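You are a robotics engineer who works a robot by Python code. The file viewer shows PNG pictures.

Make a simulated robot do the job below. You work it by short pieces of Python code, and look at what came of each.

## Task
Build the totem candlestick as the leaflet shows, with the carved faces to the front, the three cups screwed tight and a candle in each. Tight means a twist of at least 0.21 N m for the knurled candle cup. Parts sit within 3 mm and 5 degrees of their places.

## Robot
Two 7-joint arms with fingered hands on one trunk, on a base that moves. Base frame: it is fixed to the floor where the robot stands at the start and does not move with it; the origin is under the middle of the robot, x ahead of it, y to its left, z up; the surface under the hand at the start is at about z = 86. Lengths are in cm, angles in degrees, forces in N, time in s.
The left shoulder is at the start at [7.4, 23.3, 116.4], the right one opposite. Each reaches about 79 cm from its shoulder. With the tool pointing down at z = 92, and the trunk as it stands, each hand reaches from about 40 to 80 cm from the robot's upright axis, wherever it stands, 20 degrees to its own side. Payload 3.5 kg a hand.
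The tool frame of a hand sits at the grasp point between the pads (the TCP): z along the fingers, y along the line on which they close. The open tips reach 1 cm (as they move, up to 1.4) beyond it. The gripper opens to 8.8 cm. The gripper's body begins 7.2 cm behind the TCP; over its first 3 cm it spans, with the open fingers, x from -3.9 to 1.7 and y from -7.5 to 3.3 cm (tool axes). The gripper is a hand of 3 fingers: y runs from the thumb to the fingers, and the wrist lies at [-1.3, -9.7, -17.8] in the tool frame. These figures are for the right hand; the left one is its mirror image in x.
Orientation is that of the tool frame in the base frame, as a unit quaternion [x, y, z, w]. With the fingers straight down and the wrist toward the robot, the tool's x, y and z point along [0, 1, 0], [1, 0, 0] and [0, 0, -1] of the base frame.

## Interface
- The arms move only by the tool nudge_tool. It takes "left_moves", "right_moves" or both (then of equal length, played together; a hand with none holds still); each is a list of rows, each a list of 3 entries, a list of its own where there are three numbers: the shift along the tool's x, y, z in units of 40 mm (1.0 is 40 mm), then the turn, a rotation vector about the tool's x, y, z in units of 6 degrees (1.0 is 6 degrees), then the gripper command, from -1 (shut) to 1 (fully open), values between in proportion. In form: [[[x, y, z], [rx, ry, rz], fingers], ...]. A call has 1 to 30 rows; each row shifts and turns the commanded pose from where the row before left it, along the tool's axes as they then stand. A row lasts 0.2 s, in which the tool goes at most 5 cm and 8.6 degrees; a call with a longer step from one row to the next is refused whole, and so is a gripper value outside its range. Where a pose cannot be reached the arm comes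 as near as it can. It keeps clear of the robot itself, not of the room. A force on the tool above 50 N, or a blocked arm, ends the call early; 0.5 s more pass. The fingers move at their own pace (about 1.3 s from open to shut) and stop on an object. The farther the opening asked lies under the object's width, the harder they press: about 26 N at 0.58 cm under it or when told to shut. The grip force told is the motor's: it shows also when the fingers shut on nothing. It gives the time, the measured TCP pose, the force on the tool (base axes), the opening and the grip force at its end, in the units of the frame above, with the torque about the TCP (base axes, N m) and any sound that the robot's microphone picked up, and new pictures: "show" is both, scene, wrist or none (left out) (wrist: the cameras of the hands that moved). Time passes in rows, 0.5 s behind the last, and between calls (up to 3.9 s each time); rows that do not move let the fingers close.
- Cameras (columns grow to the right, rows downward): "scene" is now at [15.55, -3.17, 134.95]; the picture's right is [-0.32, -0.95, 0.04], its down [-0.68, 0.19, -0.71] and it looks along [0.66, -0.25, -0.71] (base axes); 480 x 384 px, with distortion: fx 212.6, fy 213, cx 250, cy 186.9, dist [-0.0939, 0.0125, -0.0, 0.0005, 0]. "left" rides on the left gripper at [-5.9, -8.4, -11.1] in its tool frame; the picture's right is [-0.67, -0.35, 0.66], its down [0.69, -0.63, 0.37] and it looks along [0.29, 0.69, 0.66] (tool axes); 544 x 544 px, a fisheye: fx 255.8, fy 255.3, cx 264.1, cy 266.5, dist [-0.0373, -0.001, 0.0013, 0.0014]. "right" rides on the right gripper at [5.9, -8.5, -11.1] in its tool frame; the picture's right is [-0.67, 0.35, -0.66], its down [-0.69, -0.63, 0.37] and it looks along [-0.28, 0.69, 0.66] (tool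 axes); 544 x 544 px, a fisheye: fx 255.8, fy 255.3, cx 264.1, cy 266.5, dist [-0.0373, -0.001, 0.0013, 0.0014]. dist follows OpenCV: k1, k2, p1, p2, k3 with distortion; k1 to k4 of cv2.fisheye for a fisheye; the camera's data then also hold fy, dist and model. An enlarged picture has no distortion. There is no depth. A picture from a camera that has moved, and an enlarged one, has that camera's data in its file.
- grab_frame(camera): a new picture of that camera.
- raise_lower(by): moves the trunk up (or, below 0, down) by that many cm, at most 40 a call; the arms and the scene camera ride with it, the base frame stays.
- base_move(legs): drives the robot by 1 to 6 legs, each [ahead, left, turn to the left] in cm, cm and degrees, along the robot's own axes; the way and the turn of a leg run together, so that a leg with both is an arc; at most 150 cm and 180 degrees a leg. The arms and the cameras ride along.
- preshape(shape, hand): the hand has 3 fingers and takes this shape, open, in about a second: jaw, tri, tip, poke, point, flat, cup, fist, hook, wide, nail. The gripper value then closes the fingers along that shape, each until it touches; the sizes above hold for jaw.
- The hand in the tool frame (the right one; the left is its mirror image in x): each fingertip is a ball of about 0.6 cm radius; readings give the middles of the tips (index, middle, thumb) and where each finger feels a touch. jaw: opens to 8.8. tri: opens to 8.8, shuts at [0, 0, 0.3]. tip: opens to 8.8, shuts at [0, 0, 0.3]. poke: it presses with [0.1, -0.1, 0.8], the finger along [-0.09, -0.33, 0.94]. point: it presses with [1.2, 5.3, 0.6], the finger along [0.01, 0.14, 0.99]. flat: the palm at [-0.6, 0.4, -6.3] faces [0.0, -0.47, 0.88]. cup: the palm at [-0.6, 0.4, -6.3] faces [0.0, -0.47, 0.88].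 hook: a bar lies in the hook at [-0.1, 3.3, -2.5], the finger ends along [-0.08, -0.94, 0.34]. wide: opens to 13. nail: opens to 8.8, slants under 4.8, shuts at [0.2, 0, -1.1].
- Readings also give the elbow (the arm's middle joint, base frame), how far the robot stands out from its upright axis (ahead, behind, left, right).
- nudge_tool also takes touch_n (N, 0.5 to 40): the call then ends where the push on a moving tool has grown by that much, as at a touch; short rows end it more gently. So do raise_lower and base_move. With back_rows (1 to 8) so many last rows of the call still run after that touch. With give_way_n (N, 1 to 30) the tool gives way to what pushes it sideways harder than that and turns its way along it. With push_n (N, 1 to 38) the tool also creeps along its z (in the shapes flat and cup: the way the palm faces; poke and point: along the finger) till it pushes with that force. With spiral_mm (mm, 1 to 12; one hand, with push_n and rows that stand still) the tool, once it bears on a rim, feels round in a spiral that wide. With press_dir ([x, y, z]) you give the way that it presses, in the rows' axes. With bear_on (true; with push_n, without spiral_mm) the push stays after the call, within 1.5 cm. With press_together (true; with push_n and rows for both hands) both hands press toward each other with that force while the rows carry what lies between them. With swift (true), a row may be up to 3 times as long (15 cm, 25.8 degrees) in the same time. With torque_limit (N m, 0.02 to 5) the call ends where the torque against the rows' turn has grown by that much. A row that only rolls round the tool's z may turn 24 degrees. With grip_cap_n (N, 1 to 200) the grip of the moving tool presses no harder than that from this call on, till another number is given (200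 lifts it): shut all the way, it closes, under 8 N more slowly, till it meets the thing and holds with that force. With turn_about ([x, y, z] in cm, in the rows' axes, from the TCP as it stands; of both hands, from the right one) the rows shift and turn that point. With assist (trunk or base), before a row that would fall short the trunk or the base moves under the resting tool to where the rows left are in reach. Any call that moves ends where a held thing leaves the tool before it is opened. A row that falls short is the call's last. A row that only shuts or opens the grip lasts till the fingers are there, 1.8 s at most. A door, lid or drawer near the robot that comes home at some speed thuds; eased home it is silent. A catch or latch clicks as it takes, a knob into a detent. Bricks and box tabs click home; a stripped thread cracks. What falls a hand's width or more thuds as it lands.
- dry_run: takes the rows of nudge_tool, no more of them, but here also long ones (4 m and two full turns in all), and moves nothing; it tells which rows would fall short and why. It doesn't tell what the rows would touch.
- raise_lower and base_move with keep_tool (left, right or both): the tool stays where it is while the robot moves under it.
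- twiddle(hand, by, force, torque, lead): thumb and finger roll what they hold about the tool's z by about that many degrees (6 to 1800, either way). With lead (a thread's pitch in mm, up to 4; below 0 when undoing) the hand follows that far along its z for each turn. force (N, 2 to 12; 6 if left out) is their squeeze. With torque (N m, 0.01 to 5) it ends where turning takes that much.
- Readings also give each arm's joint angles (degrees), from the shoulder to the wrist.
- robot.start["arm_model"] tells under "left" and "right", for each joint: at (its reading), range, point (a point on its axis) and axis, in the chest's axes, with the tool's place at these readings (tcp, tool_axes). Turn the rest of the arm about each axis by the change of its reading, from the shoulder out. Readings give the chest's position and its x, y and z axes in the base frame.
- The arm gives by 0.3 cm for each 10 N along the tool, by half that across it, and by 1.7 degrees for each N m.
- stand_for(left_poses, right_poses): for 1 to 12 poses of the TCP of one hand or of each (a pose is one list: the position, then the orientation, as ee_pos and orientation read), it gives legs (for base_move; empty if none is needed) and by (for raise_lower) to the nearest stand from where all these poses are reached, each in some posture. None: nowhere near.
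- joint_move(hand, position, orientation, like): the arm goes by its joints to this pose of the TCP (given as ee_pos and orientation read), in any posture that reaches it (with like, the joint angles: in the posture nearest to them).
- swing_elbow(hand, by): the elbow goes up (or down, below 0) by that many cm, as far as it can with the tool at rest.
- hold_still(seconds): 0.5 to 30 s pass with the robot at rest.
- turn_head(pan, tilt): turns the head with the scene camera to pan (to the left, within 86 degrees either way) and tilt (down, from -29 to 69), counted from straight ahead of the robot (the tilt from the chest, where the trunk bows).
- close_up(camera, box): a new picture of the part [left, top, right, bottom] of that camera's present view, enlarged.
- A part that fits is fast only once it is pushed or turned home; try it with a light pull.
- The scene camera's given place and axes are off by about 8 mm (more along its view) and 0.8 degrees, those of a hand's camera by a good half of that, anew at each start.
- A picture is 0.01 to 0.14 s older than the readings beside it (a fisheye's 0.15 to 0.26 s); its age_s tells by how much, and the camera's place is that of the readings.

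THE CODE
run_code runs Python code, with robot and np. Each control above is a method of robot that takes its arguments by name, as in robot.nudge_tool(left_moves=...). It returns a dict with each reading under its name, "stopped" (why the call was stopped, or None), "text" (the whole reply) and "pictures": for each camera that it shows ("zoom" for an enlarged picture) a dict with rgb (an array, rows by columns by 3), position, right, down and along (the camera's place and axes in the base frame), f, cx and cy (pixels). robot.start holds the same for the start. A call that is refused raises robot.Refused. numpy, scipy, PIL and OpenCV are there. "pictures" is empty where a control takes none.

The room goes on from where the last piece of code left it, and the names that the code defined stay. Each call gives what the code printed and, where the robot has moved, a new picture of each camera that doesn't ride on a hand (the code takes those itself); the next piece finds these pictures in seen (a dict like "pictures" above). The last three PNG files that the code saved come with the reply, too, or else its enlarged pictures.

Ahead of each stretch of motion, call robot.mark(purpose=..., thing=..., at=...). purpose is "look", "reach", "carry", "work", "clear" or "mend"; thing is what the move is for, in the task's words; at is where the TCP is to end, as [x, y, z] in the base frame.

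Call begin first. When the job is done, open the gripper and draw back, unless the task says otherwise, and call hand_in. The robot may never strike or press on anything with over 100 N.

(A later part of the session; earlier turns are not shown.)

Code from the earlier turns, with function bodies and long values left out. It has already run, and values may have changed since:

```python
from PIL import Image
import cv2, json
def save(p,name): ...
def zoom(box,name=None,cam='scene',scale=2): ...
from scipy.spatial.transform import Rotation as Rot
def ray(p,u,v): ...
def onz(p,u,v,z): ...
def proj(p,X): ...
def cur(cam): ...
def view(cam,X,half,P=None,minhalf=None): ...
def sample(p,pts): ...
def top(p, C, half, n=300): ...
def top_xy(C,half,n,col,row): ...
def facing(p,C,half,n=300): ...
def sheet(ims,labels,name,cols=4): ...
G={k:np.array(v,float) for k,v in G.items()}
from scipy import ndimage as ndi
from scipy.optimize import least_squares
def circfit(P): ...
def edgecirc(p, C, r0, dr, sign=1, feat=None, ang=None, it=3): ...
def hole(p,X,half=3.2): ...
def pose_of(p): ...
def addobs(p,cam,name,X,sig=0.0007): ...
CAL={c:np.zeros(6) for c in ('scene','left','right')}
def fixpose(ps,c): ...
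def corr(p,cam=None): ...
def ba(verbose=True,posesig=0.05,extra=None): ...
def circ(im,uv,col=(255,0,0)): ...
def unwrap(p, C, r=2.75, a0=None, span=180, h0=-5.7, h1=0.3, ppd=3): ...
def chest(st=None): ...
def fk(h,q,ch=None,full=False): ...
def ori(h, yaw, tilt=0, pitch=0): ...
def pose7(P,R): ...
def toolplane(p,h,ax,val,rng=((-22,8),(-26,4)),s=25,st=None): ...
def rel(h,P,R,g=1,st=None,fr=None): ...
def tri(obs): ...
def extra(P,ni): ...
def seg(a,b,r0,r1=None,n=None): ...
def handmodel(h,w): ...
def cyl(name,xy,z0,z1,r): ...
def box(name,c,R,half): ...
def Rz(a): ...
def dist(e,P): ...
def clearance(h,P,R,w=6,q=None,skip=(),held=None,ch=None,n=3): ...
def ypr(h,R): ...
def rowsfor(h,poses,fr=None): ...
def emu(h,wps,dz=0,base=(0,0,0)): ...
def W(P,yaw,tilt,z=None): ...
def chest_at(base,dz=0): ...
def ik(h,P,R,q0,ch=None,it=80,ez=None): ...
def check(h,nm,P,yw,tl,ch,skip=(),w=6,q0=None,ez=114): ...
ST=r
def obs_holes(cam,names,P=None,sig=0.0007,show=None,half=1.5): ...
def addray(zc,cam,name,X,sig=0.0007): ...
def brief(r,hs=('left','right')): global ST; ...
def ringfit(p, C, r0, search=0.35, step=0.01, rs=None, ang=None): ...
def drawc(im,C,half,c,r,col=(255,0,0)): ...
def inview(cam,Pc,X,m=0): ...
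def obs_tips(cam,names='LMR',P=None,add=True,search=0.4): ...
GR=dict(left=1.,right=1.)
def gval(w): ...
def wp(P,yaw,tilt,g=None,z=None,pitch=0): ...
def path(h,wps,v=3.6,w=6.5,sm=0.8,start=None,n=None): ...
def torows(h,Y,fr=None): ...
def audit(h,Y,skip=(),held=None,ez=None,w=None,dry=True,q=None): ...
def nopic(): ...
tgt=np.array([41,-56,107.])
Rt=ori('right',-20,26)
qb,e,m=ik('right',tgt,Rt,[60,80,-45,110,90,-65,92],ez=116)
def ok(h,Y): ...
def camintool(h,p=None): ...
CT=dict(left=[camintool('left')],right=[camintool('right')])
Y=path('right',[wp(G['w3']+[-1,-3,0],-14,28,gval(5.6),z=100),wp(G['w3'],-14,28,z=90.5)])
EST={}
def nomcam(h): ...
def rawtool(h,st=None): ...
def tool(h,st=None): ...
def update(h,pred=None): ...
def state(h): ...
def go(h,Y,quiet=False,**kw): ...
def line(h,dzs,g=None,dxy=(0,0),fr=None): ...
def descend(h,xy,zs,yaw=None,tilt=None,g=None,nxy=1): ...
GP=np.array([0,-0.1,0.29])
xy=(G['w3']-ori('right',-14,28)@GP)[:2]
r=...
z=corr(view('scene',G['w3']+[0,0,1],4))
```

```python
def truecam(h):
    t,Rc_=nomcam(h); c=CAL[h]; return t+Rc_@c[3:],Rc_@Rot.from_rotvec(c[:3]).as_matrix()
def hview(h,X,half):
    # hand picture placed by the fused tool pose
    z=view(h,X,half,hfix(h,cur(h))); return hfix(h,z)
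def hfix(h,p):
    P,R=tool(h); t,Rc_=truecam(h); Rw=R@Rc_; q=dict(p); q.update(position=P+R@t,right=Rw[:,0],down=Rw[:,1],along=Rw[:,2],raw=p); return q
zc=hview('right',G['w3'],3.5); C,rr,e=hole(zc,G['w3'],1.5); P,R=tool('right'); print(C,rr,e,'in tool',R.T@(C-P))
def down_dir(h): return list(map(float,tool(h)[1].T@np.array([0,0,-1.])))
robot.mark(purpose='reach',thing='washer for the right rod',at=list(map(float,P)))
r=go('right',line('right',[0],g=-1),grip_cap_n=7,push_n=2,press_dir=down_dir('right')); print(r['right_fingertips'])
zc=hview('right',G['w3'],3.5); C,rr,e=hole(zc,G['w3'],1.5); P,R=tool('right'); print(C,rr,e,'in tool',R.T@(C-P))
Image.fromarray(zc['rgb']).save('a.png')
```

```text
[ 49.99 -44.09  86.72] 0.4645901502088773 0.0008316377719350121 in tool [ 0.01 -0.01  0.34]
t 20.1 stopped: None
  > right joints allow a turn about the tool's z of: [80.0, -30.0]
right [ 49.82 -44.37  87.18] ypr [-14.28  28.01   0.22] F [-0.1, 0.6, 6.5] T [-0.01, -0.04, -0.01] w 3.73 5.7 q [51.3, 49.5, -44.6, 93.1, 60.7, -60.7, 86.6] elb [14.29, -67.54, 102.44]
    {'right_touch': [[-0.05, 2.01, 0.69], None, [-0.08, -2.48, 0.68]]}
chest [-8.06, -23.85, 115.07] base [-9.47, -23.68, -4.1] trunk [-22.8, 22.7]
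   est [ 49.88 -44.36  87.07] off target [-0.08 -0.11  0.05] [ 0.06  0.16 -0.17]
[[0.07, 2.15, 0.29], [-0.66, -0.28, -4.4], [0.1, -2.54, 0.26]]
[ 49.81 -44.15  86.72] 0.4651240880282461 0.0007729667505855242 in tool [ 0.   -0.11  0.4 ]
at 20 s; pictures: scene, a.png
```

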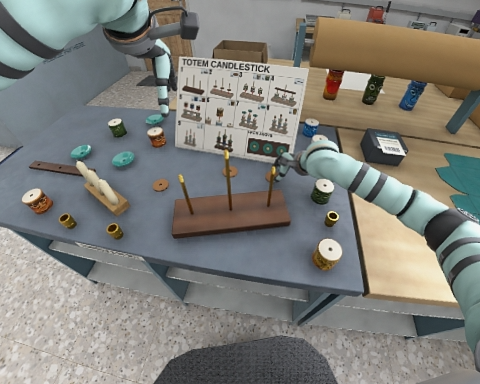

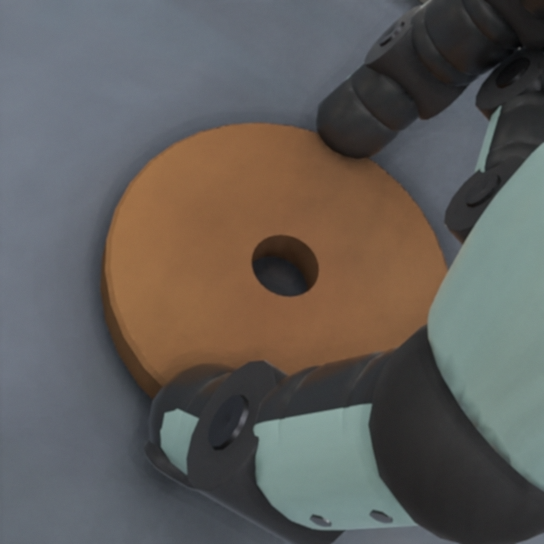

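```python
P,R=tool('right'); ims=[];lab=[]
for cam in ('left','scene'):
    z=view(cam,G['w3']+[0,0,0.5],3.5); zc=corr(z); im,fn=facing(zc,G['w3']+[0,0,0.5],4,600)
    pv=dict(position=zc['position'])
    for t in (ST['right_fingertips'][0],ST['right_fingertips'][2]):
        X=P+R@np.array(t); d=G['w3']+[0,0,0.5]-zc['position']; D=np.linalg.norm(d); d/=D; r_=np.cross(d,[0,0,1.]); r_/=np.linalg.norm(r_); dn=np.cross(d,r_)
        v=X-zc['position']; k=D/(v@d); a=np.linspace(0,2*np.pi,40)
        im=circ(im,np.c_[299.5+75*k*(v@r_+0.6*np.cos(a)),299.5+75*k*(v@dn+0.6*np.sin(a))])
    ims.append(im); lab.append(cam)
z=corr(view('scene',G['w1'],3)); ims.append(facing(z,G['w1'],3,600)[0]); lab.append('w1 el %.1f'%np.degrees(np.arctan2(z['position'][2]-86.7,np.hypot(*(z['position']-G['w1'])[:2]))))
zc=hview('right',G['w3'],3.5); im=zc['rgb'].copy()
for t in (ST['right_fingertips'][0],ST['right_fingertips'][2]):
    X=P+R@np.array(t); d=X-zc['position']; d/=np.linalg.norm(d); r_=np.cross(d,[0,0,1.]); r_/=np.linalg.norm(r_); dn=np.cross(d,r_)
    im=circ(im,proj(zc,X+0.6*(np.cos(a)[:,None]*r_+np.sin(a)[:,None]*dn)))
ims.append(cv2.resize(im,(600,600))); lab.append('right')
sheet(ims,lab,'a.png',2)
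```

```text
at 20 s; pictures: a.png
```

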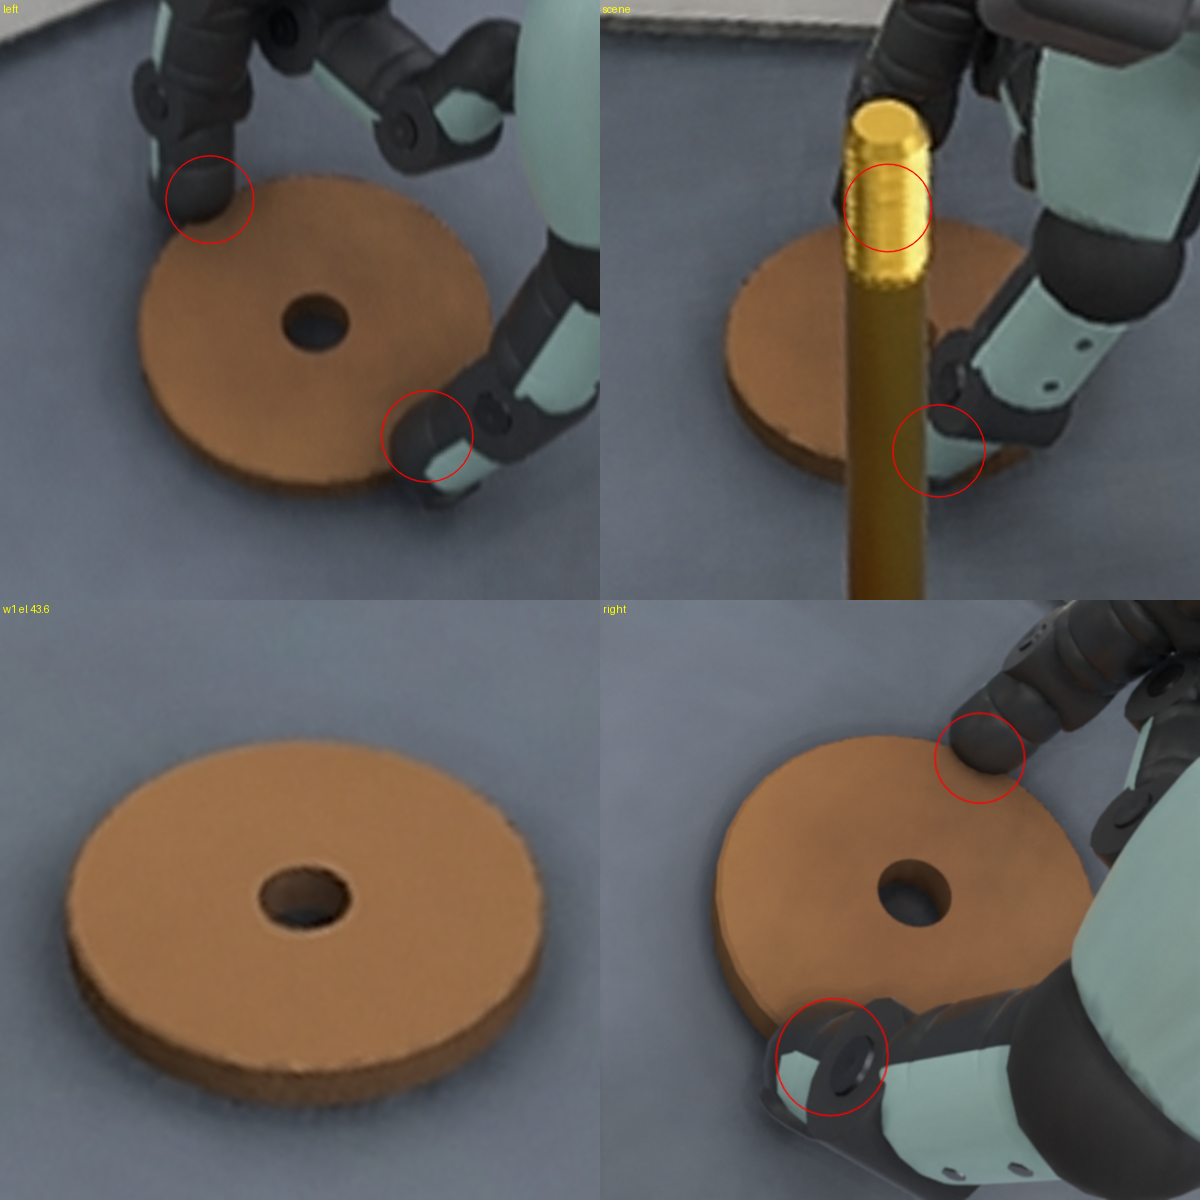

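```python
robot.mark(purpose='mend',thing='washer for the right rod',at=[*map(float,P[:2]),86.7])
r=go('right',line('right',[0.2,0],g=gval(5.5)))
r=go('right',line('right',[-0.3,-0.2,0,0,0,0]),push_n=3,press_dir=down_dir('right')); print(r['right_fingertips'])
def tipsheet(h,X,cams,name='a.png',half=4):
    P,R=tool(h); ims=[]; a=np.linspace(0,2*np.pi,40)
    for cam in cams:
        zc=hview(h,X,half) if cam==h else corr(view(cam,X,half)); im,fn=facing(zc,X,half,500)
        d=X-zc['position']; D=np.linalg.norm(d); d/=D; r_=np.cross(d,[0,0,1.]); r_/=np.linalg.norm(r_); dn=np.cross(d,r_); s=250/half
        for t in ST[h+'_fingertips']:
            v=P+R@np.array(t)-zc['position']; k=D/(v@d); im=circ(im,np.c_[249.5+s*k*(v@r_+0.55*np.cos(a)),249.5+s*k*(v@dn+0.55*np.sin(a))])
        ims.append(im)
    sheet(ims,cams,name,3)
tipsheet('right',G['w3'],['left','right'])
```

```text
t 21.0 stopped: None
  > right joints allow a turn about the tool's z of: [80.0, -30.0]
right [ 49.88 -44.15  87.08] ypr [-14.35  27.9    0.47] F [0.2, -0.1, -1.1] T [0.0, 0.0, 0.0] w 5.62 0.1 q [51.4, 49.4, -44.6, 93.3, 60.7, -61.0, 86.9] elb [14.29, -67.54, 102.44]
chest [-8.0, -23.77, 115.15] base [-9.47, -23.68, -4.1] trunk [-22.8, 22.7]
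   est [ 49.87 -44.23  87.12] off target [-0.01  0.13 -0.15] [-0.03 -0.04  0.15]
t 22.4 stopped: None
  > right joints allow a turn about the tool's z of: [80.0, -30.0]
right [ 49.84 -44.15  87.03] ypr [-14.35  27.9    0.47] F [-0.5, -0.5, 3.4] T [-0.02, 0.09, 0.01] w 5.45 0.0 q [51.3, 49.4, -44.6, 93.1, 60.7, -61.0, 86.7] elb [14.07, -67.34, 102.16]
    {'right_mean force': [-0.6, -1.48, 5.01], 'right_touch': [[-0.4, 3.6, 0.87], None, [-0.51, -3.71, 0.89]]}
chest [-8.12, -23.8, 115.09] base [-9.47, -23.68, -4.1] trunk [-22.8, 22.7]
   est [ 49.83 -44.15  86.97] off target [-0.04  0.08  0.35] [-0.01 -0.01  0.09]
[[-0.02, 3.38, 0.3], [-0.84, -0.27, -3.92], [-0.01, -3.41, 0.15]]
at 22 s; pictures: scene, a.png
```

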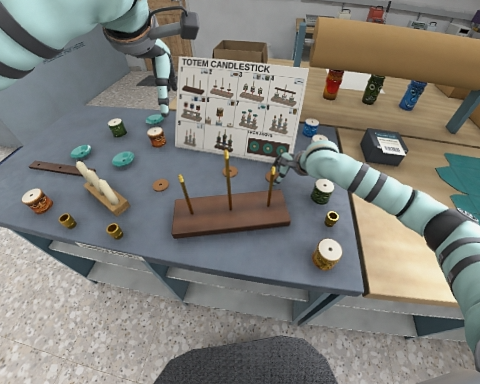

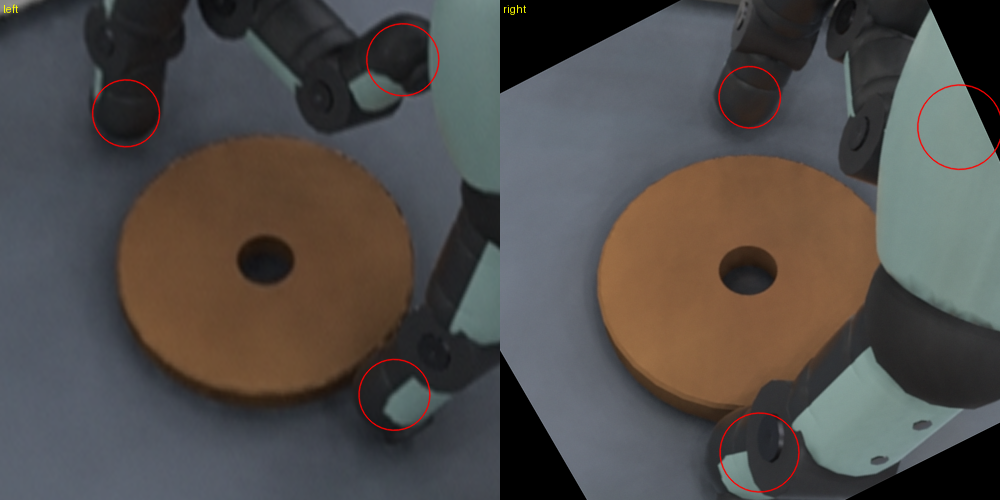

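```python
zc=hview('right',G['w3'],3.5); C,rr,e=hole(zc,G['w3'],1.5); P,R=tool('right'); print(P,C,rr,e,'in tool',R.T@(C-P))
r=go('right',line('right',[0],g=-1),grip_cap_n=5,push_n=5,press_dir=down_dir('right')); print(r['right_fingertips'])
zc=hview('right',G['w3'],3.5); C,rr,e=hole(zc,G['w3'],1.5); P,R=tool('right'); print(P,C,rr,e,'in tool',R.T@(C-P))
tipsheet('right',G['w3'],['left','right'])
```

```text
[ 49.83 -44.15  86.97] [ 49.57 -43.89  86.72] 0.46136452748399404 0.0008711669722074322 in tool [ 0.05 -0.31  0.31]
t 23.5 stopped: None
  > right joints allow a turn about the tool's z of: [80.0, -30.0]
right [ 49.86 -44.18  87.04] ypr [-14.08  27.95   0.07] F [-0.8, -0.3, 5.7] T [-0.02, -0.01, -0.03] w 4.22 4.9 q [51.2, 49.3, -44.5, 93.0, 60.4, -60.6, 86.6] elb [14.23, -67.45, 101.96]
    {'right_touch': [[-0.23, 2.54, 0.7], None, [-0.17, -2.67, 0.62]]}
chest [-8.17, -23.77, 115.1] base [-9.47, -23.68, -4.1] trunk [-22.8, 22.7]
   est [ 49.91 -44.21  87.  ] off target [ 0.08 -0.06  0.02] [ 0.16  0.1  -0.35]
[[0.1, 2.62, 0.45], [-0.67, -0.33, -4.06], [0.08, -2.87, 0.37]]
[ 49.91 -44.21  87.  ] [ 49.86 -44.04  86.72] 0.46126444754533263 0.0005969446742637996 in tool [ 0.   -0.09  0.31]
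at 23 s; pictures: scene, a.png
```

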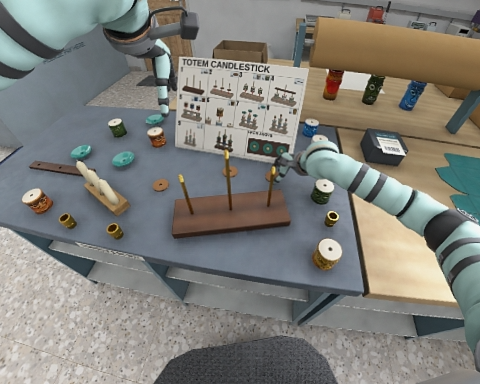

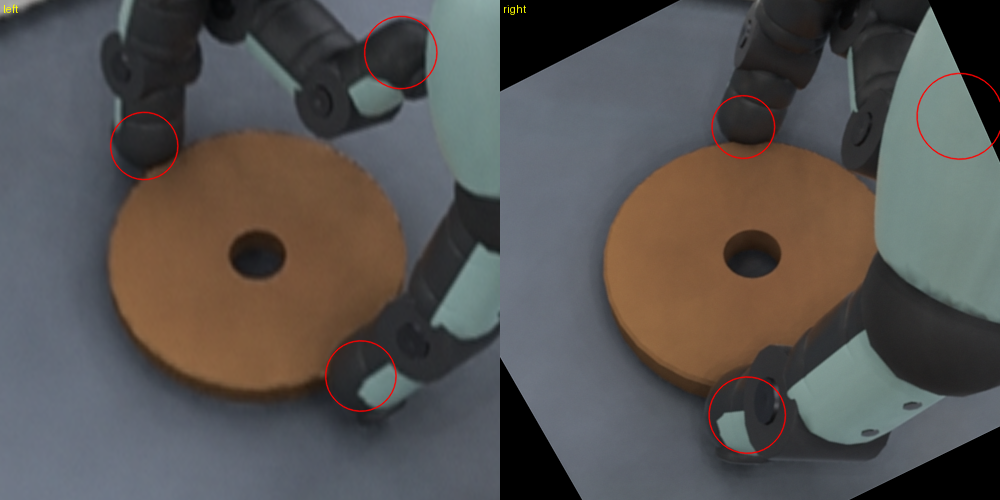

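```python
robot.mark(purpose='carry',thing='washer for the right rod',at=[*map(float,G['tipR'][:2]),89.7])
r=go('right',line('right',[0.4,0.8,0.8])); print(r['right_fingertips'])
tipsheet('right',G['w3']+[0,0,1.5],['left','right','scene'])
```

```text
t 24.5 stopped: None
  > right joints allow a turn about the tool's z of: [80.0, -30.0]
right [ 49.87 -44.16  88.78] ypr [-14.28  27.85   0.19] F [0.6, 0.5, 0.4] T [0.0, 0.01, -0.04] w 3.31 3.1 q [52.6, 50.4, -44.0, 94.8, 62.5, -63.4, 88.1] elb [14.67, -67.79, 103.0]
    {'right_touch': [[-0.26, 2.2, 0.87], None, [-0.29, -2.49, 0.89]]}
chest [-8.09, -23.78, 115.09] base [-9.47, -23.68, -4.1] trunk [-22.8, 22.7]
   est [ 49.9  -44.17  88.91] off target [-0.01  0.04 -0.09] [-0.09 -0.12  0.06]
[[0.02, 2.11, 0.27], [-0.77, -0.29, -4.59], [0.01, -2.39, 0.16]]
at 24 s; pictures: scene, a.png
```

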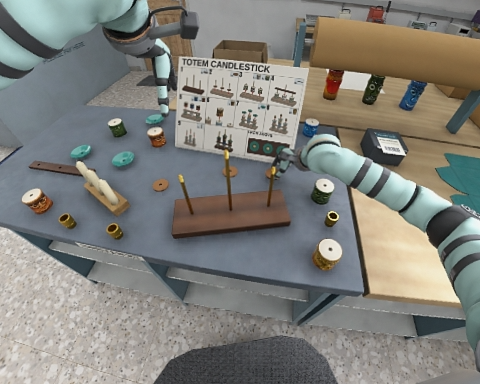

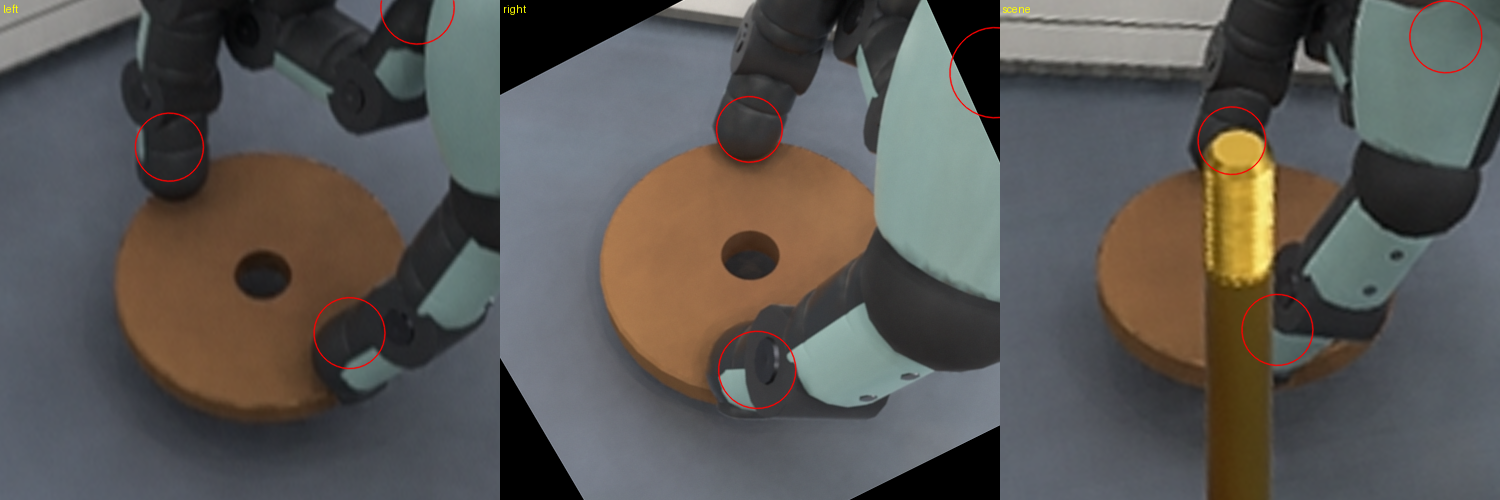

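```python
def rayto(p,X): d=np.array(X)-p['position']; return p['position'],d/np.linalg.norm(d)
def edgepts(p,C,r0,dr,ang,feat,sign):
    ang=np.radians(ang); rr=np.linspace(r0-dr,r0+dr,121)
    pts=np.stack([C[0]+np.cos(ang)[:,None]*rr,C[1]+np.sin(ang)[:,None]*rr,np.full((len(ang),len(rr)),C[2])],-1)
    g=feat(sample(p,pts).astype(float)); d=ndi.gaussian_filter1d(g,2,axis=1,order=1)*sign; i=d[:,3:-3].argmax(1)+3
    return pts[np.arange(len(i)),i],d[np.arange(len(i)),i]
def circ3d(sets,C0,free_r=False):
    # sets: (camera, points on the rays, radius, height along the axis)
    def f(x):
        n=np.array([x[3],x[4],1.]); n/=np.linalg.norm(n); out=[]
        for p,pts,r,hh in sets:
            o=p['position']; d=pts-o; c=x[:3]+hh*n; X=o+d*(((c-o)@n)/(d@n))[:,None]; out.append(np.linalg.norm(X-c,axis=1)-r)
        return np.concatenate(out)
    s=least_squares(f,np.r_[C0,0,0],loss='cauchy',f_scale=0.01)
    return s.x[:3],np.degrees(np.arctan(s.x[3:])),np.median(np.abs(s.fun))
gray=lambda im:im.mean(-1); brown=lambda im:im[...,0]-im[...,2]
def washerpose(h,X,show='a.png'):
    zc=hview(h,X,3.5); C,rr,e=hole(zc,X,1.2)
    k=0.461/rr; C=zc['position']+(C-zc['position'])*k
    ph,_=edgepts(zc,C,0.46,0.15,np.arange(0,360,6),gray,1)
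    yaw=state(h)[3]; s=1 if h=='right' else -1
    po,_=edgepts(zc,C,2.38,0.3,yaw+s*np.r_[np.arange(-50,-20,3),np.arange(20,85,3)],brown,-1)
    C2,tl,e2=circ3d([(zc,ph,0.461,0),(zc,po,2.39,-0.05)],C)
    im=zc['rgb'].copy()
    for u in proj(zc,np.r_[ph,po]): cv2.circle(im,tuple(np.round(u).astype(int)),1,(255,0,0),-1)
    Image.fromarray(im).save(show); P,R=tool(h)
    print('by hole',C,'fit',C2,'tilt',tl,round(e2,4),'in tool',R.T@(C2-P)); return C2,zc
P,R=tool('right'); C,zc=washerpose('right',P+R@np.array([0,-0.1,0.7]))
zl=corr(view('left',C,3.5)); Cl,rr,e=hole(zl,C,1.2); print(Cl,rr,tri([rayto(zl,Cl),rayto(zc,C)]))
```

```text
code8:25: RuntimeWarning: invalid value encountered in divide
  k=(rr<0.38)/np.sum(rr<0.38)-((rr>0.52)&(rr<0.78))/np.sum((rr>0.52)&(rr<0.78))
by hole [ 51.1  -42.87  88.05] fit [ 51.25 -42.86  87.78] tilt [1.21 4.34] 0.0581 in tool [0.89 0.99 1.74]
[ 52.38 -41.67  87.78] 0.4288690363352666 (array([ 53.91, -43.17,  84.  ]), np.float64(0.03838876429683896))
at 24 s; pictures: a.png
```

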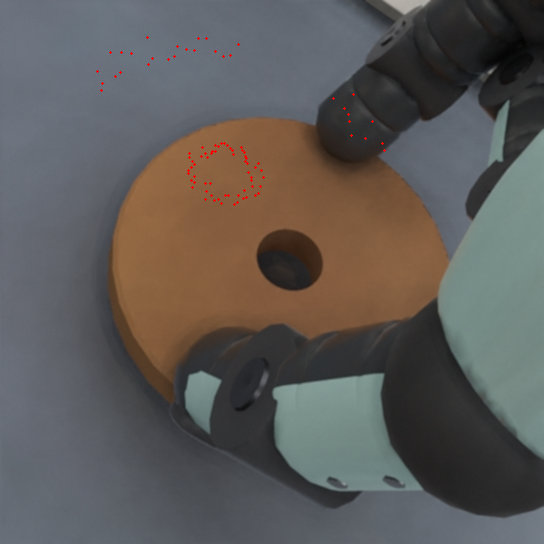

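```python
def hole(p,X,half=1.5,r0=0.46):
    s=40; H=half+0.85; n=int(2*H*s); H=n/s/2; im=top(p,X,H,n).astype(float).mean(-1)
    yy,xx=np.mgrid[-32:33,-32:33]/s; rr=np.hypot(xx,yy)
    k=(rr<0.38)/np.sum(rr<0.38)-((rr>0.52)&(rr<0.78))/np.sum((rr>0.52)&(rr<0.78))
    f=cv2.filter2D(im,-1,k); m=33; f[:m]=f[-m:]=0; f[:,:m]=f[:,-m:]=0
    row,col=np.unravel_index(f.argmin(),f.shape)
    return edgecirc(p,top_xy(X,H,n,col,row),r0,0.18)
P,R=tool('right'); C,zc=washerpose('right',P+R@np.array([0,-0.1,0.7]))
zl=corr(view('left',C,3.5)); Cl,rr,e=hole(zl,C,0.8); print(Cl,rr,tri([rayto(zl,Cl),rayto(zc,C)]))
```

```text
by hole [ 49.77 -43.97  88.34] fit [ 49.83 -43.99  88.23] tilt [ 0.12 -0.31] 0.0035 in tool [-0.18 -0.1   0.67]
[ 49.48 -43.76  88.23] 0.45072648423982004 (array([ 49.59, -43.85,  88.35]), np.float64(0.17949709477669462))
at 24 s; pictures: a.png
```

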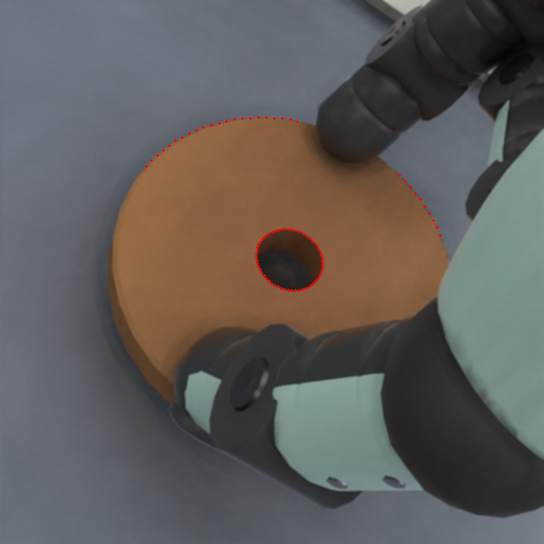

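```python
HELD=dict(right=np.array([-0.15,-0.1,0.6]))
def over(h,X,yaw,tilt,z,g=None):
    P=np.array(X,float)-ori(h,yaw,tilt)@HELD[h]; return wp(P,yaw,tilt,g,z=z)
Y=path('right',[wp([49,-44,101],-14,28),over('right',G['tipR']+[4,-2,0],-16,28,107),over('right',G['tipR'],-18,28,106.6)],v=2.4,sm=1.0)
audit('right',Y,skip=('base',),w=3.4,held=np.array([[0,0,1,2.4]]),dry=False)
if ok('right',Y): r=go('right',Y)
def locate(cam,names,add=True,show=None):
    P0=cur(cam); Pc=corr(P0,cam); obs=[]; ims=[]; lab=[]
    for k in names:
        if not inview(cam,Pc,G[k]): continue
        if k.startswith('tip'):
            zc=corr(view(cam,G[k],1.2,Pc)); C,r,sc=ringfit(zc,G[k],0.295,0.35); good=abs(r-0.297)<0.013 and sc>2.5
        else:
            zc=corr(view(cam,G[k],2.5,Pc)); C,r,sc=hole(zc,G[k],0.7); good=sc<0.01 and abs(r-0.46)<0.02
        if show: ims.append(drawc(top(zc,G[k],1.0,150),G[k],1.0,C,r)); lab.append(f'{cam[0]} {k} {"" if good else "REJ"}')
        if good: obs.append((k,zc,C))
    o0=Pc['position']; D=np.array([rayto(zc,C)[1] for k,zc,C in obs]).reshape(-1,3); X=np.array([G[k] for k,_,_ in obs]).reshape(-1,3)
    def f(x,det=False):
        v=X-o0-x[3:]; L=np.linalg.norm(v,axis=1,keepdims=True); e=v-Rot.from_rotvec(x[:3]).apply(D)*L if len(D) else np.zeros((0,3))
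        return e if det else np.r_[(e/np.hypot(0.02,0.0006*L)).ravel(),x[:3]/0.002,x[3:]/0.12]
    s=least_squares(f,np.zeros(6),loss='soft_l1',f_scale=2); e=np.linalg.norm(f(s.x,True),axis=1); dR=Rot.from_rotvec(s.x[:3]).as_matrix()
    print(cam,'located by',[(k,round(float(x),2)) for (k,_,_),x in zip(obs,e)],'shift',s.x[3:],np.degrees(s.x[:3]))
    if add:
        for (k,zc,C),x in zip(obs,e):
            if x<0.08: addray(zc,cam,k,C)
    def fix(p):
        q=corr(p,cam); q.update(position=q['position']+s.x[3:],right=dR@q['right'],down=dR@q['down'],along=dR@q['along']); return q
    if show is not None: show[0].extend(ims); show[1].extend(lab)
    Pf=fix(P0)
    return lambda X,half: fix(view(cam,X,half,Pf))
SH=([],[])
LM=['tipL','tipM','tipR','w1','w2','green2','yellow','white','blue','red1','red2']
V={c:locate(c,LM,show=SH) for c in ('scene','left','right')}
P,R=tool('right'); X=P+R@HELD['right']; rays=[]; ims=[]
for c in V:
    zc=V[c](X,3.5); C,rr,e=hole(zc,X,0.7); print(c,C,round(rr,3),round(e,4)); rays.append(rayto(zc,C)); ims.append(facing(zc,X-[0,0,1],4,400)[0])
print(tri(rays),tri([rays[0],rays[2]]),G['tipR'])
sheet(ims,list(V),'a.png',3); sheet(*SH,'b.png',8)
```

```text
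right 14 rows; end q [ 71.  65. -43. 130.  87. -97. 130.] e 0.0 elbow [ 15. -71. 114.] [(0.4, 'held', 'rodR', 12), (2.6, 'cam', 'rodR', 0), (3.0, 'fing', 'rodR', 10), (4.6, 'fing', 'leaflet', 0), (4.9, 'body', 'base', 0), (5.0, 'body', 'green2', 0)]
t 27.8 stopped: None
  > right joints allow a turn about the tool's z of: [30.0, -150.0]
right [ 37.4  -38.94 106.45] ypr [-17.66  28.27  -0.17] F [-0.2, -1.2, -0.5] T [0.01, -0.01, 0.0] w 2.98 3.0 q [71.0, 65.7, -43.2, 130.4, 87.0, -96.6, 129.9] elb [15.3, -70.7, 114.11]
    {'right_touch': [[-0.32, 2.22, 0.88], None, [-0.32, -2.59, 0.92]]}
chest [-8.1, -23.8, 115.09] base [-9.47, -23.68, -4.1] trunk [-22.8, 22.7]
   est [ 37.49 -38.9  106.49] off target [-0.03 -0.07 -0.11] [ 0.26  0.15 -0.12]
scene located by [('tipL', 0.01), ('tipM', 0.01), ('tipR', 0.01), ('w1', 0.02), ('green2', 0.01), ('yellow', 0.0), ('red1', 0.01), ('red2', 0.01)] shift [ 0.    0.04 -0.  ] [0.   0.01 0.  ]
left located by [('tipM', 0.01), ('w1', 0.01), ('w2', 0.02), ('red1', 0.01)] shift [0.02 0.14 0.03] [-0.01 -0.03  0.03]
right located by [('tipM', 0.0), ('w1', 0.01), ('w2', 0.01), ('green2', 0.01)] shift [-0.05 -0.03  0.07] [ 0.02  0.02 -0.04]
scene [ 37.36 -38.44 105.89] 0.406 0.0099
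left [ 37.56 -38.73 105.89] 0.249 0.0505
right [ 37.57 -38.64 105.89] 0.322 0.0613
(array([ 37.56, -38.63, 105.82]), np.float64(0.15398950655097993)) (array([ 37.92, -38.71, 105.36]), np.float64(0.040917329040189625)) [ 37.47 -38.66 102.94]
at 28 s; pictures: scene, a.png, b.png
```

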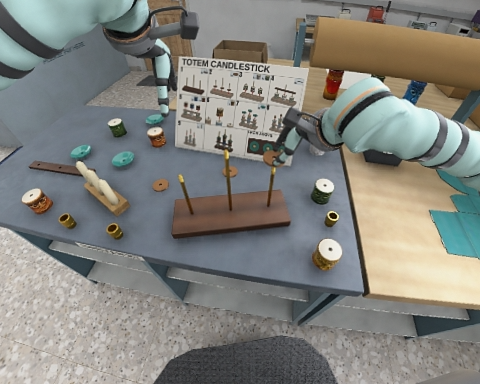

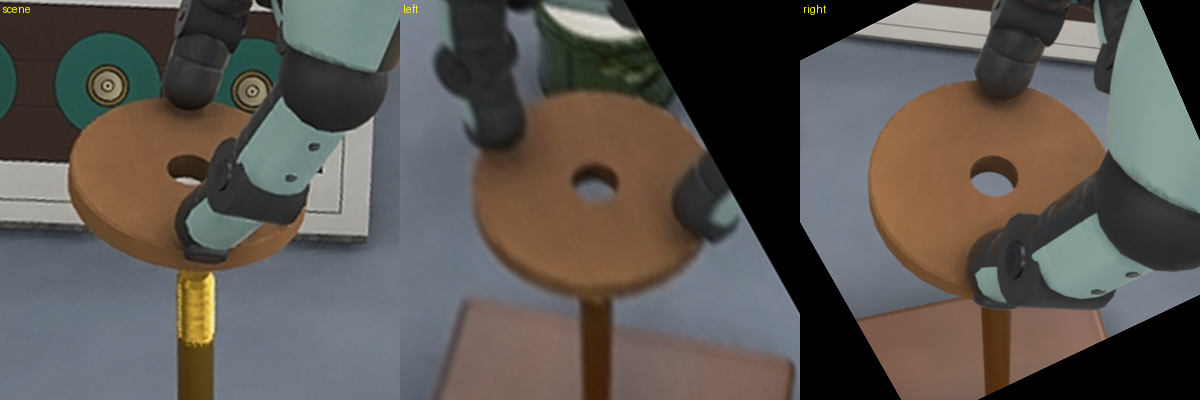

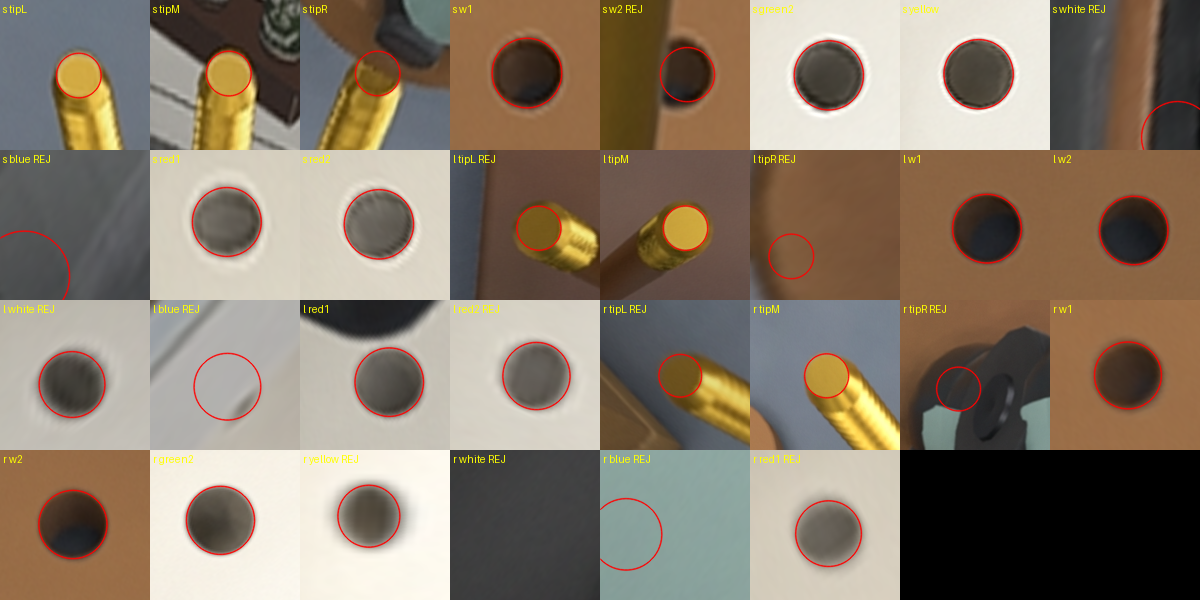

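```python
def heldhole(h,V,cams,X=None,r0=0.46,search=0.4,name='a.png'):
    P,R=tool(h); X=P+R@HELD[h] if X is None else X; rays=[]; ims=[]
    for c in cams:
        zc=V[c](X,3.0); C,rr,sc=ringfit(zc,X,r0,search); print(c,C,round(rr,3),round(sc,2)); rays.append(rayto(zc,C)); ims.append(drawc(top(zc,X,1.2,240),X,1.2,C,rr))
    sheet(ims,cams,name,3); Xh,e=tri(rays); print('hole',Xh,round(e,3),'in tool',R.T@(Xh-P)); return Xh
Xh=heldhole('right',V,['left','right']); print(G['tipR']-Xh)
```

```text
left [ 37.5  -38.52 105.89] 0.442 2.23
right [ 37.41 -38.6  105.89] 0.457 3.47
hole [ 37.52 -38.63 105.7 ] 0.003 in tool [-0.14 -0.05  0.82]
[-0.05 -0.03 -2.76]
at 28 s; pictures: a.png
```

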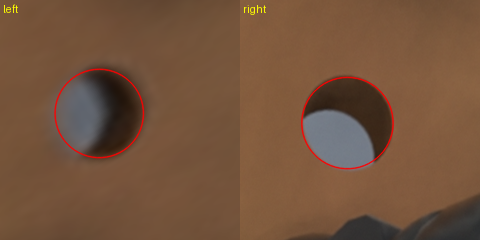

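```python
s=state('right'); xy=s[:2]+(G['tipR']-Xh)[:2]
r=go('right',descend('right',xy,[106,105.4,104.9,104.6,104.35,104.1,103.85,103.6,103.2,102.8],s[3],s[4]),touch_n=3)
if not r['stopped']:
    Y=path('right',[wp(xy,s[3],s[4],z=90.3)],v=1.6,sm=1.0)
    audit('right',Y,skip=('base','rodR'),w=3.0)
z=corr(view('scene',G['tipR'],5)); Image.fromarray(z['rgb']).save('a.png')
```

```text
t 30.2 stopped: None
  > right joints allow a turn about the tool's z of: [30.0, -160.0]
right [ 37.47 -39.04 102.69] ypr [-17.48  28.28  -0.21] F [-0.3, 0.7, -0.2] T [-0.01, -0.03, -0.02] w 2.99 3.1 q [65.6, 64.2, -44.9, 131.2, 79.3, -93.9, 129.3] elb [14.63, -71.28, 112.04]
    {'right_touch': [[-0.32, 2.2, 0.94], None, [-0.35, -2.43, 0.8]]}
chest [-8.12, -23.8, 115.1] base [-9.47, -23.68, -4.1] trunk [-22.8, 22.7]
   est [ 37.48 -38.99 102.74] off target [ 0.04 -0.06 -0.06] [ 0.15  0.05 -0.11]
right 11 rows; end q [ 48.  57. -51. 127.  54. -82. 123.] e 0.0 elbow [ 12. -70. 104.] [(1.8, 'body', 'rodR', 5), (4.5, 'body', 'base', 10), (6.1, 'cam', 'rodR', 8), (7.0, 'body', 'table', 10), (7.2, 'body', 'yellow', 10), (8.2, 'fore', 'yellow', 10)]
    every row is in reach
right fingertips at the last pose, as now bent (base frame): [[39.3, -39.4, 90.0], [36.2, -41.4, 94.0], [35.1, -38.1, 90.0]]
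at 30 s; pictures: scene, a.png
```

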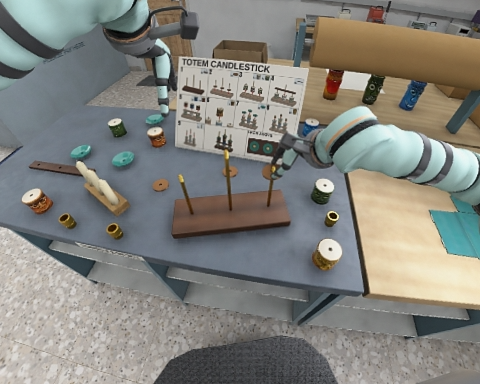

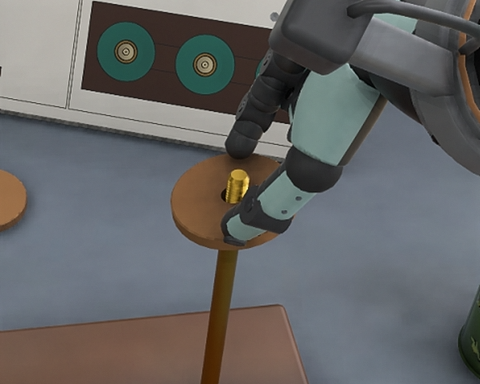

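```python
r=go('right',Y)
if not r['stopped']:
    robot.mark(purpose='clear',thing='washer on the right rod',at=list(map(float,tool('right')[0])))
    r=go('right',line('right',[0],g=gval(5.6)))
z=corr(view('scene',[*G['tipR'][:2],92],7)); Image.fromarray(z['rgb']).save('a.png')
for yw in (0,10,20):
    xy=(G['w2']-ori('right',yw,26)@GP)[:2]; s=state('right')
    Y=path('right',[wp(s[:3]+[-0.5,-2,5],s[3],28),wp([39,-41,106],-12,28),wp([*(xy-[3,2]),106],yw,26),wp(xy,yw,26,z=97),wp(xy,yw,26,z=88.5)],v=3.4)
    audit('right',Y,skip=('base',))
```

```text
t 32.8 stopped: None
  > right joints allow a turn about the tool's z of: [40.0, -60.0]
right [ 37.41 -39.    90.25] ypr [-17.48  28.28  -0.21] F [0.1, -0.4, -0.5] T [0.0, 0.02, -0.03] w 2.99 3.2 q [48.9, 57.6, -51.1, 127.3, 53.4, -82.6, 124.2] elb [11.83, -70.43, 103.83]
    {'right_touch': [[-0.34, 2.22, 0.91], None, [-0.48, -2.46, 0.84]]}
chest [-8.11, -23.78, 115.1] base [-9.47, -23.68, -4.1] trunk [-22.8, 22.7]
   est [ 37.4  -38.95  90.28] off target [-0.04 -0.03 -0.02] [ 0.16  0.08 -0.12]
t 33.8 stopped: None
  > right joints allow a turn about the tool's z of: [40.0, -60.0]
right [ 37.41 -39.02  90.26] ypr [-17.66  28.27  -0.17] F [-0.8, 0.8, 0.2] T [-0.01, 0.02, 0.0] w 5.6 0.0 q [48.9, 57.6, -51.1, 127.3, 53.4, -82.7, 124.3] elb [11.83, -70.43, 103.83]
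    {'right_mean force': [0.04, 0.31, -0.06]}
chest [-8.12, -23.79, 115.1] base [-9.47, -23.68, -4.1] trunk [-22.8, 22.7]
   est [ 37.38 -38.98  90.27] off target [-0.02 -0.02 -0.  ] [-0.02  0.02 -0.02]
right 17 rows; end q [ 67.  30. -51.  70.  68. -58.  69.] e 0.0 elbow [ 22. -57. 104.] [(0.4, 'fore', 'rodR', 16), (1.6, 'fing', 'rodR', 5), (2.1, 'body', 'rodR', 0), (4.3, 'fing', 'leaflet', 16), (5.2, 'body', 'base', 0), (5.3, 'body', 'table', 16)]
    every row is in reach
right fingertips at the last pose, as now bent (base frame): [[58.2, -31.0, 88.1], [54.6, -33.5, 91.7], [51.4, -31.0, 88.2]]
right 17 rows; end q [ 67.  29. -47.  64.  80. -58.  48.] e 0.0 elbow [ 22. -56. 104.] [(1.7, 'fing', 'rodR', 4), (2.0, 'fore', 'rodR', 16), (2.1, 'body', 'rodR', 0), (4.3, 'fing', 'leaflet', 16), (5.2, 'body', 'base', 0), (5.3, 'body', 'table', 16)]
    every row is in reach
right fingertips at the last pose, as now bent (base frame): [[58.2, -30.4, 88.1], [55.1, -33.5, 91.7], [51.5, -31.6, 88.2]]
right 18 rows; end q [ 69.  26. -44.  56.  91. -61.  29.] e 0.0 elbow [ 23. -55. 104.] [(1.6, 'fing', 'rodR', 5), (2.1, 'body', 'rodR', 0), (3.1, 'fore', 'rodR', 17), (4.4, 'fing', 'leaflet', 17), (5.1, 'body', 'base', 0), (5.3, 'body', 'table', 17)]
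    every row is in reach
right fingertips at the last pose, as now bent (base frame): [[58.0, -29.8, 88.1], [55.5, -33.4, 91.7], [51.6, -32.2, 88.2]]
at 34 s; pictures: scene, a.png
```

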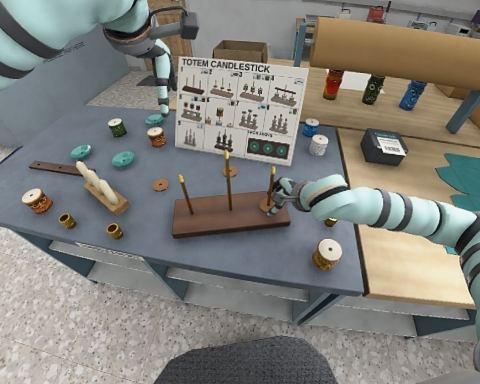

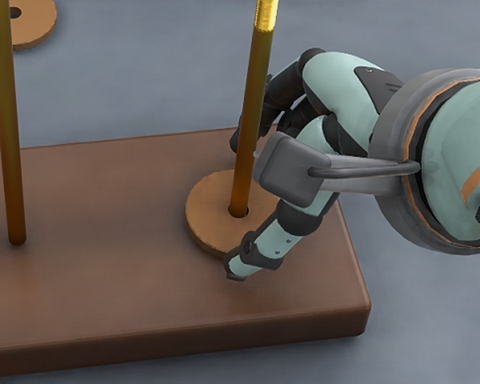

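```python
yw=22; xy=(G['w2']-ori('right',yw,24)@GP)[:2]; s=state('right')
robot.mark(purpose='reach',thing='washer for the middle rod',at=[*map(float,xy),87])
Y=path('right',[wp(s[:3]+[-0.6,-2.5,4],s[3],28),wp([37.5,-43,105],-12,27),wp([*(xy-[4,4]),106],yw-6,24),wp(xy,yw,24,z=97),wp(xy,yw,24,z=88.6)],v=3.4)
audit('right',Y,skip=('base',),dry=False)
if ok('right',Y): r=go('right',Y)
zc=hview('right',G['w2'],3.5); C,rr,e=hole(zc,G['w2'],1.0); P,R=tool('right'); print(C,rr,e,C-G['w2'])
Image.fromarray(zc['rgb']).save('a.png')
```

```text
right 18 rows; end q [ 70.  26. -45.  55.  92. -62.  27.] e 0.0 elbow [ 23. -55. 104.] [(2.2, 'body', 'rodR', 0), (2.2, 'fing', 'rodR', 6), (3.0, 'fore', 'rodR', 17), (4.6, 'fing', 'leaflet', 17), (5.1, 'body', 'base', 0), (5.5, 'body', 'table', 17)]
t 38.5 stopped: None
  > right joints allow a turn about the tool's z of: [80.0, -30.0]
right [ 54.92 -31.04  88.6 ] ypr [21.57 24.11  0.48] F [0.7, 0.4, -0.2] T [-0.06, -0.02, -0.02] w 5.62 0.0 q [69.6, 26.1, -44.3, 56.6, 91.3, -62.9, 29.1] elb [22.93, -54.78, 104.52]
chest [-8.16, -23.73, 115.09] base [-9.47, -23.68, -4.1] trunk [-22.8, 22.7]
   est [ 54.94 -31.06  88.62] off target [-0.03  0.05  0.02] [-0.3   0.06  0.33]
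[ 54.73 -31.09  86.72] 0.46323896069796605 0.0006011159485881934 [-0.1  -0.06  0.  ]
at 39 s; pictures: scene, a.png
```

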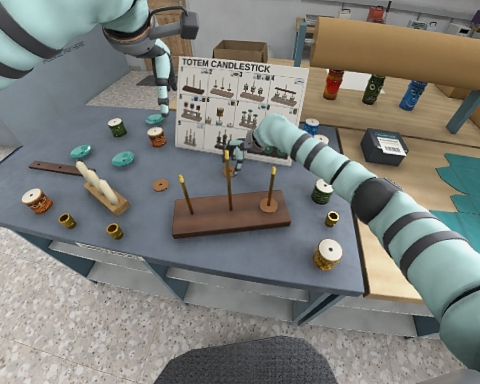

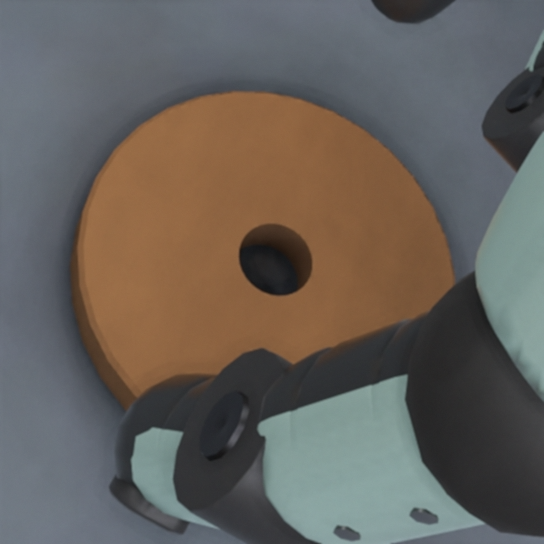

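```python
def pinch_washer(h,C,yw,tl):
    xy=(C-ori(h,yw,tl)@GP)[:2]
    r=go(h,descend(h,xy,[88.0,87.5,87.25],yw,tl))
    r=go(h,line(h,[-0.15,-0.1,0,0,0]),push_n=4,press_dir=down_dir(h))
    t=r.get(h+'_touch')
    if not t or t[0] is None or t[2] is None: print('not both tips down'); return False
    r=go(h,line(h,[0],g=-1),grip_cap_n=5,push_n=5,press_dir=down_dir(h)); print(r[h+'_fingertips'])
    return True
if pinch_washer('right',C,22,24):
    robot.mark(purpose='carry',thing='washer for the middle rod',at=[*map(float,G['tipM'][:2]),90.3])
    r=go('right',line('right',[0.4,0.8,0.8]))
    P,R=tool('right'); Cw,zc=washerpose('right',P+R@np.array([-0.1,-0.1,0.7]))
```

```text
t 39.4 stopped: None
  > right joints allow a turn about the tool's z of: [80.0, -30.0]
right [ 54.88 -31.09  87.2 ] ypr [21.85 23.86 -0.03] F [-0.5, -0.2, 0.2] T [0.02, 0.01, 0.01] w 5.62 0.1 q [68.2, 25.7, -44.4, 56.4, 90.1, -61.2, 27.7] elb [22.56, -54.77, 103.63]
chest [-8.16, -23.73, 115.09] base [-9.47, -23.68, -4.1] trunk [-22.8, 22.7]
   est [ 54.87 -31.16  87.22] off target [-0.    0.01 -0.03] [-0.14 -0.08  0.02]
t 40.8 stopped: None
  > right joints allow a turn about the tool's z of: [80.0, -30.0]
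right [ 54.95 -31.19  87.  ] ypr [21.72 23.78  0.09] F [1.3, -0.3, 4.9] T [-0.05, 0.14, 0.03] w 5.61 0.1 q [68.2, 25.4, -44.3, 55.6, 90.2, -61.0, 26.9] elb [22.69, -54.34, 103.66]
    {'right_mean force': [1.12, -1.06, 5.09], 'right_touch': [[-0.4, 3.58, 0.91], None, [-0.45, -3.75, 0.89]]}
chest [-8.21, -23.75, 115.1] base [-9.47, -23.68, -4.1] trunk [-22.8, 22.7]
   est [ 54.9  -31.21  87.01] off target [ 0.03 -0.05  0.04] [-0.11 -0.12  0.08]
t 41.5 stopped: None
  > right joints allow a turn about the tool's z of: [80.0, -30.0]
right [ 54.92 -31.17  87.01] ypr [21.85 23.86 -0.03] F [0.4, 0.1, 4.3] T [-0.02, 0.01, -0.03] w 4.86 0.1 q [68.1, 25.4, -44.3, 55.6, 90.1, -60.9, 26.9] elb [22.69, -54.34, 103.66]
    {'right_touch': [[-0.4, 3.09, 0.9], None, [-0.42, -3.38, 0.92]]}
chest [-8.15, -23.68, 115.08] base [-9.47, -23.68, -4.1] trunk [-22.8, 22.7]
   est [ 54.87 -31.17  87.02] off target [-0.02  0.04  0.01] [ 0.07  0.05 -0.12]
[[0.04, 2.9, 0.38], [-0.72, -0.3, -3.9], [0.12, -3.1, 0.27]]
t 42.7 stopped: None
  > right joints allow a turn about the tool's z of: [80.0, -30.0]
right [ 54.98 -31.36  88.61] ypr [21.76 23.75 -0.08] F [1.2, 0.8, -0.5] T [0.02, 0.01, 0.03] w 2.15 0.1 q [69.1, 26.5, -44.1, 57.6, 90.7, -62.8, 29.4] elb [22.89, -54.98, 104.31]
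chest [-8.02, -23.72, 115.03] base [-9.47, -23.68, -4.1] trunk [-22.8, 22.7]
   est [ 54.92 -31.22  88.83] off target [ 0.05 -0.05 -0.19] [-0.06 -0.02  0.  ]
by hole [ 53.74 -31.97  87.51] fit [ 54.35 -31.84  86.38] tilt [-17.53 -15.35] 0.0717 in tool [-1.32 -0.76  2.09]
at 43 s; pictures: scene, a.png
```

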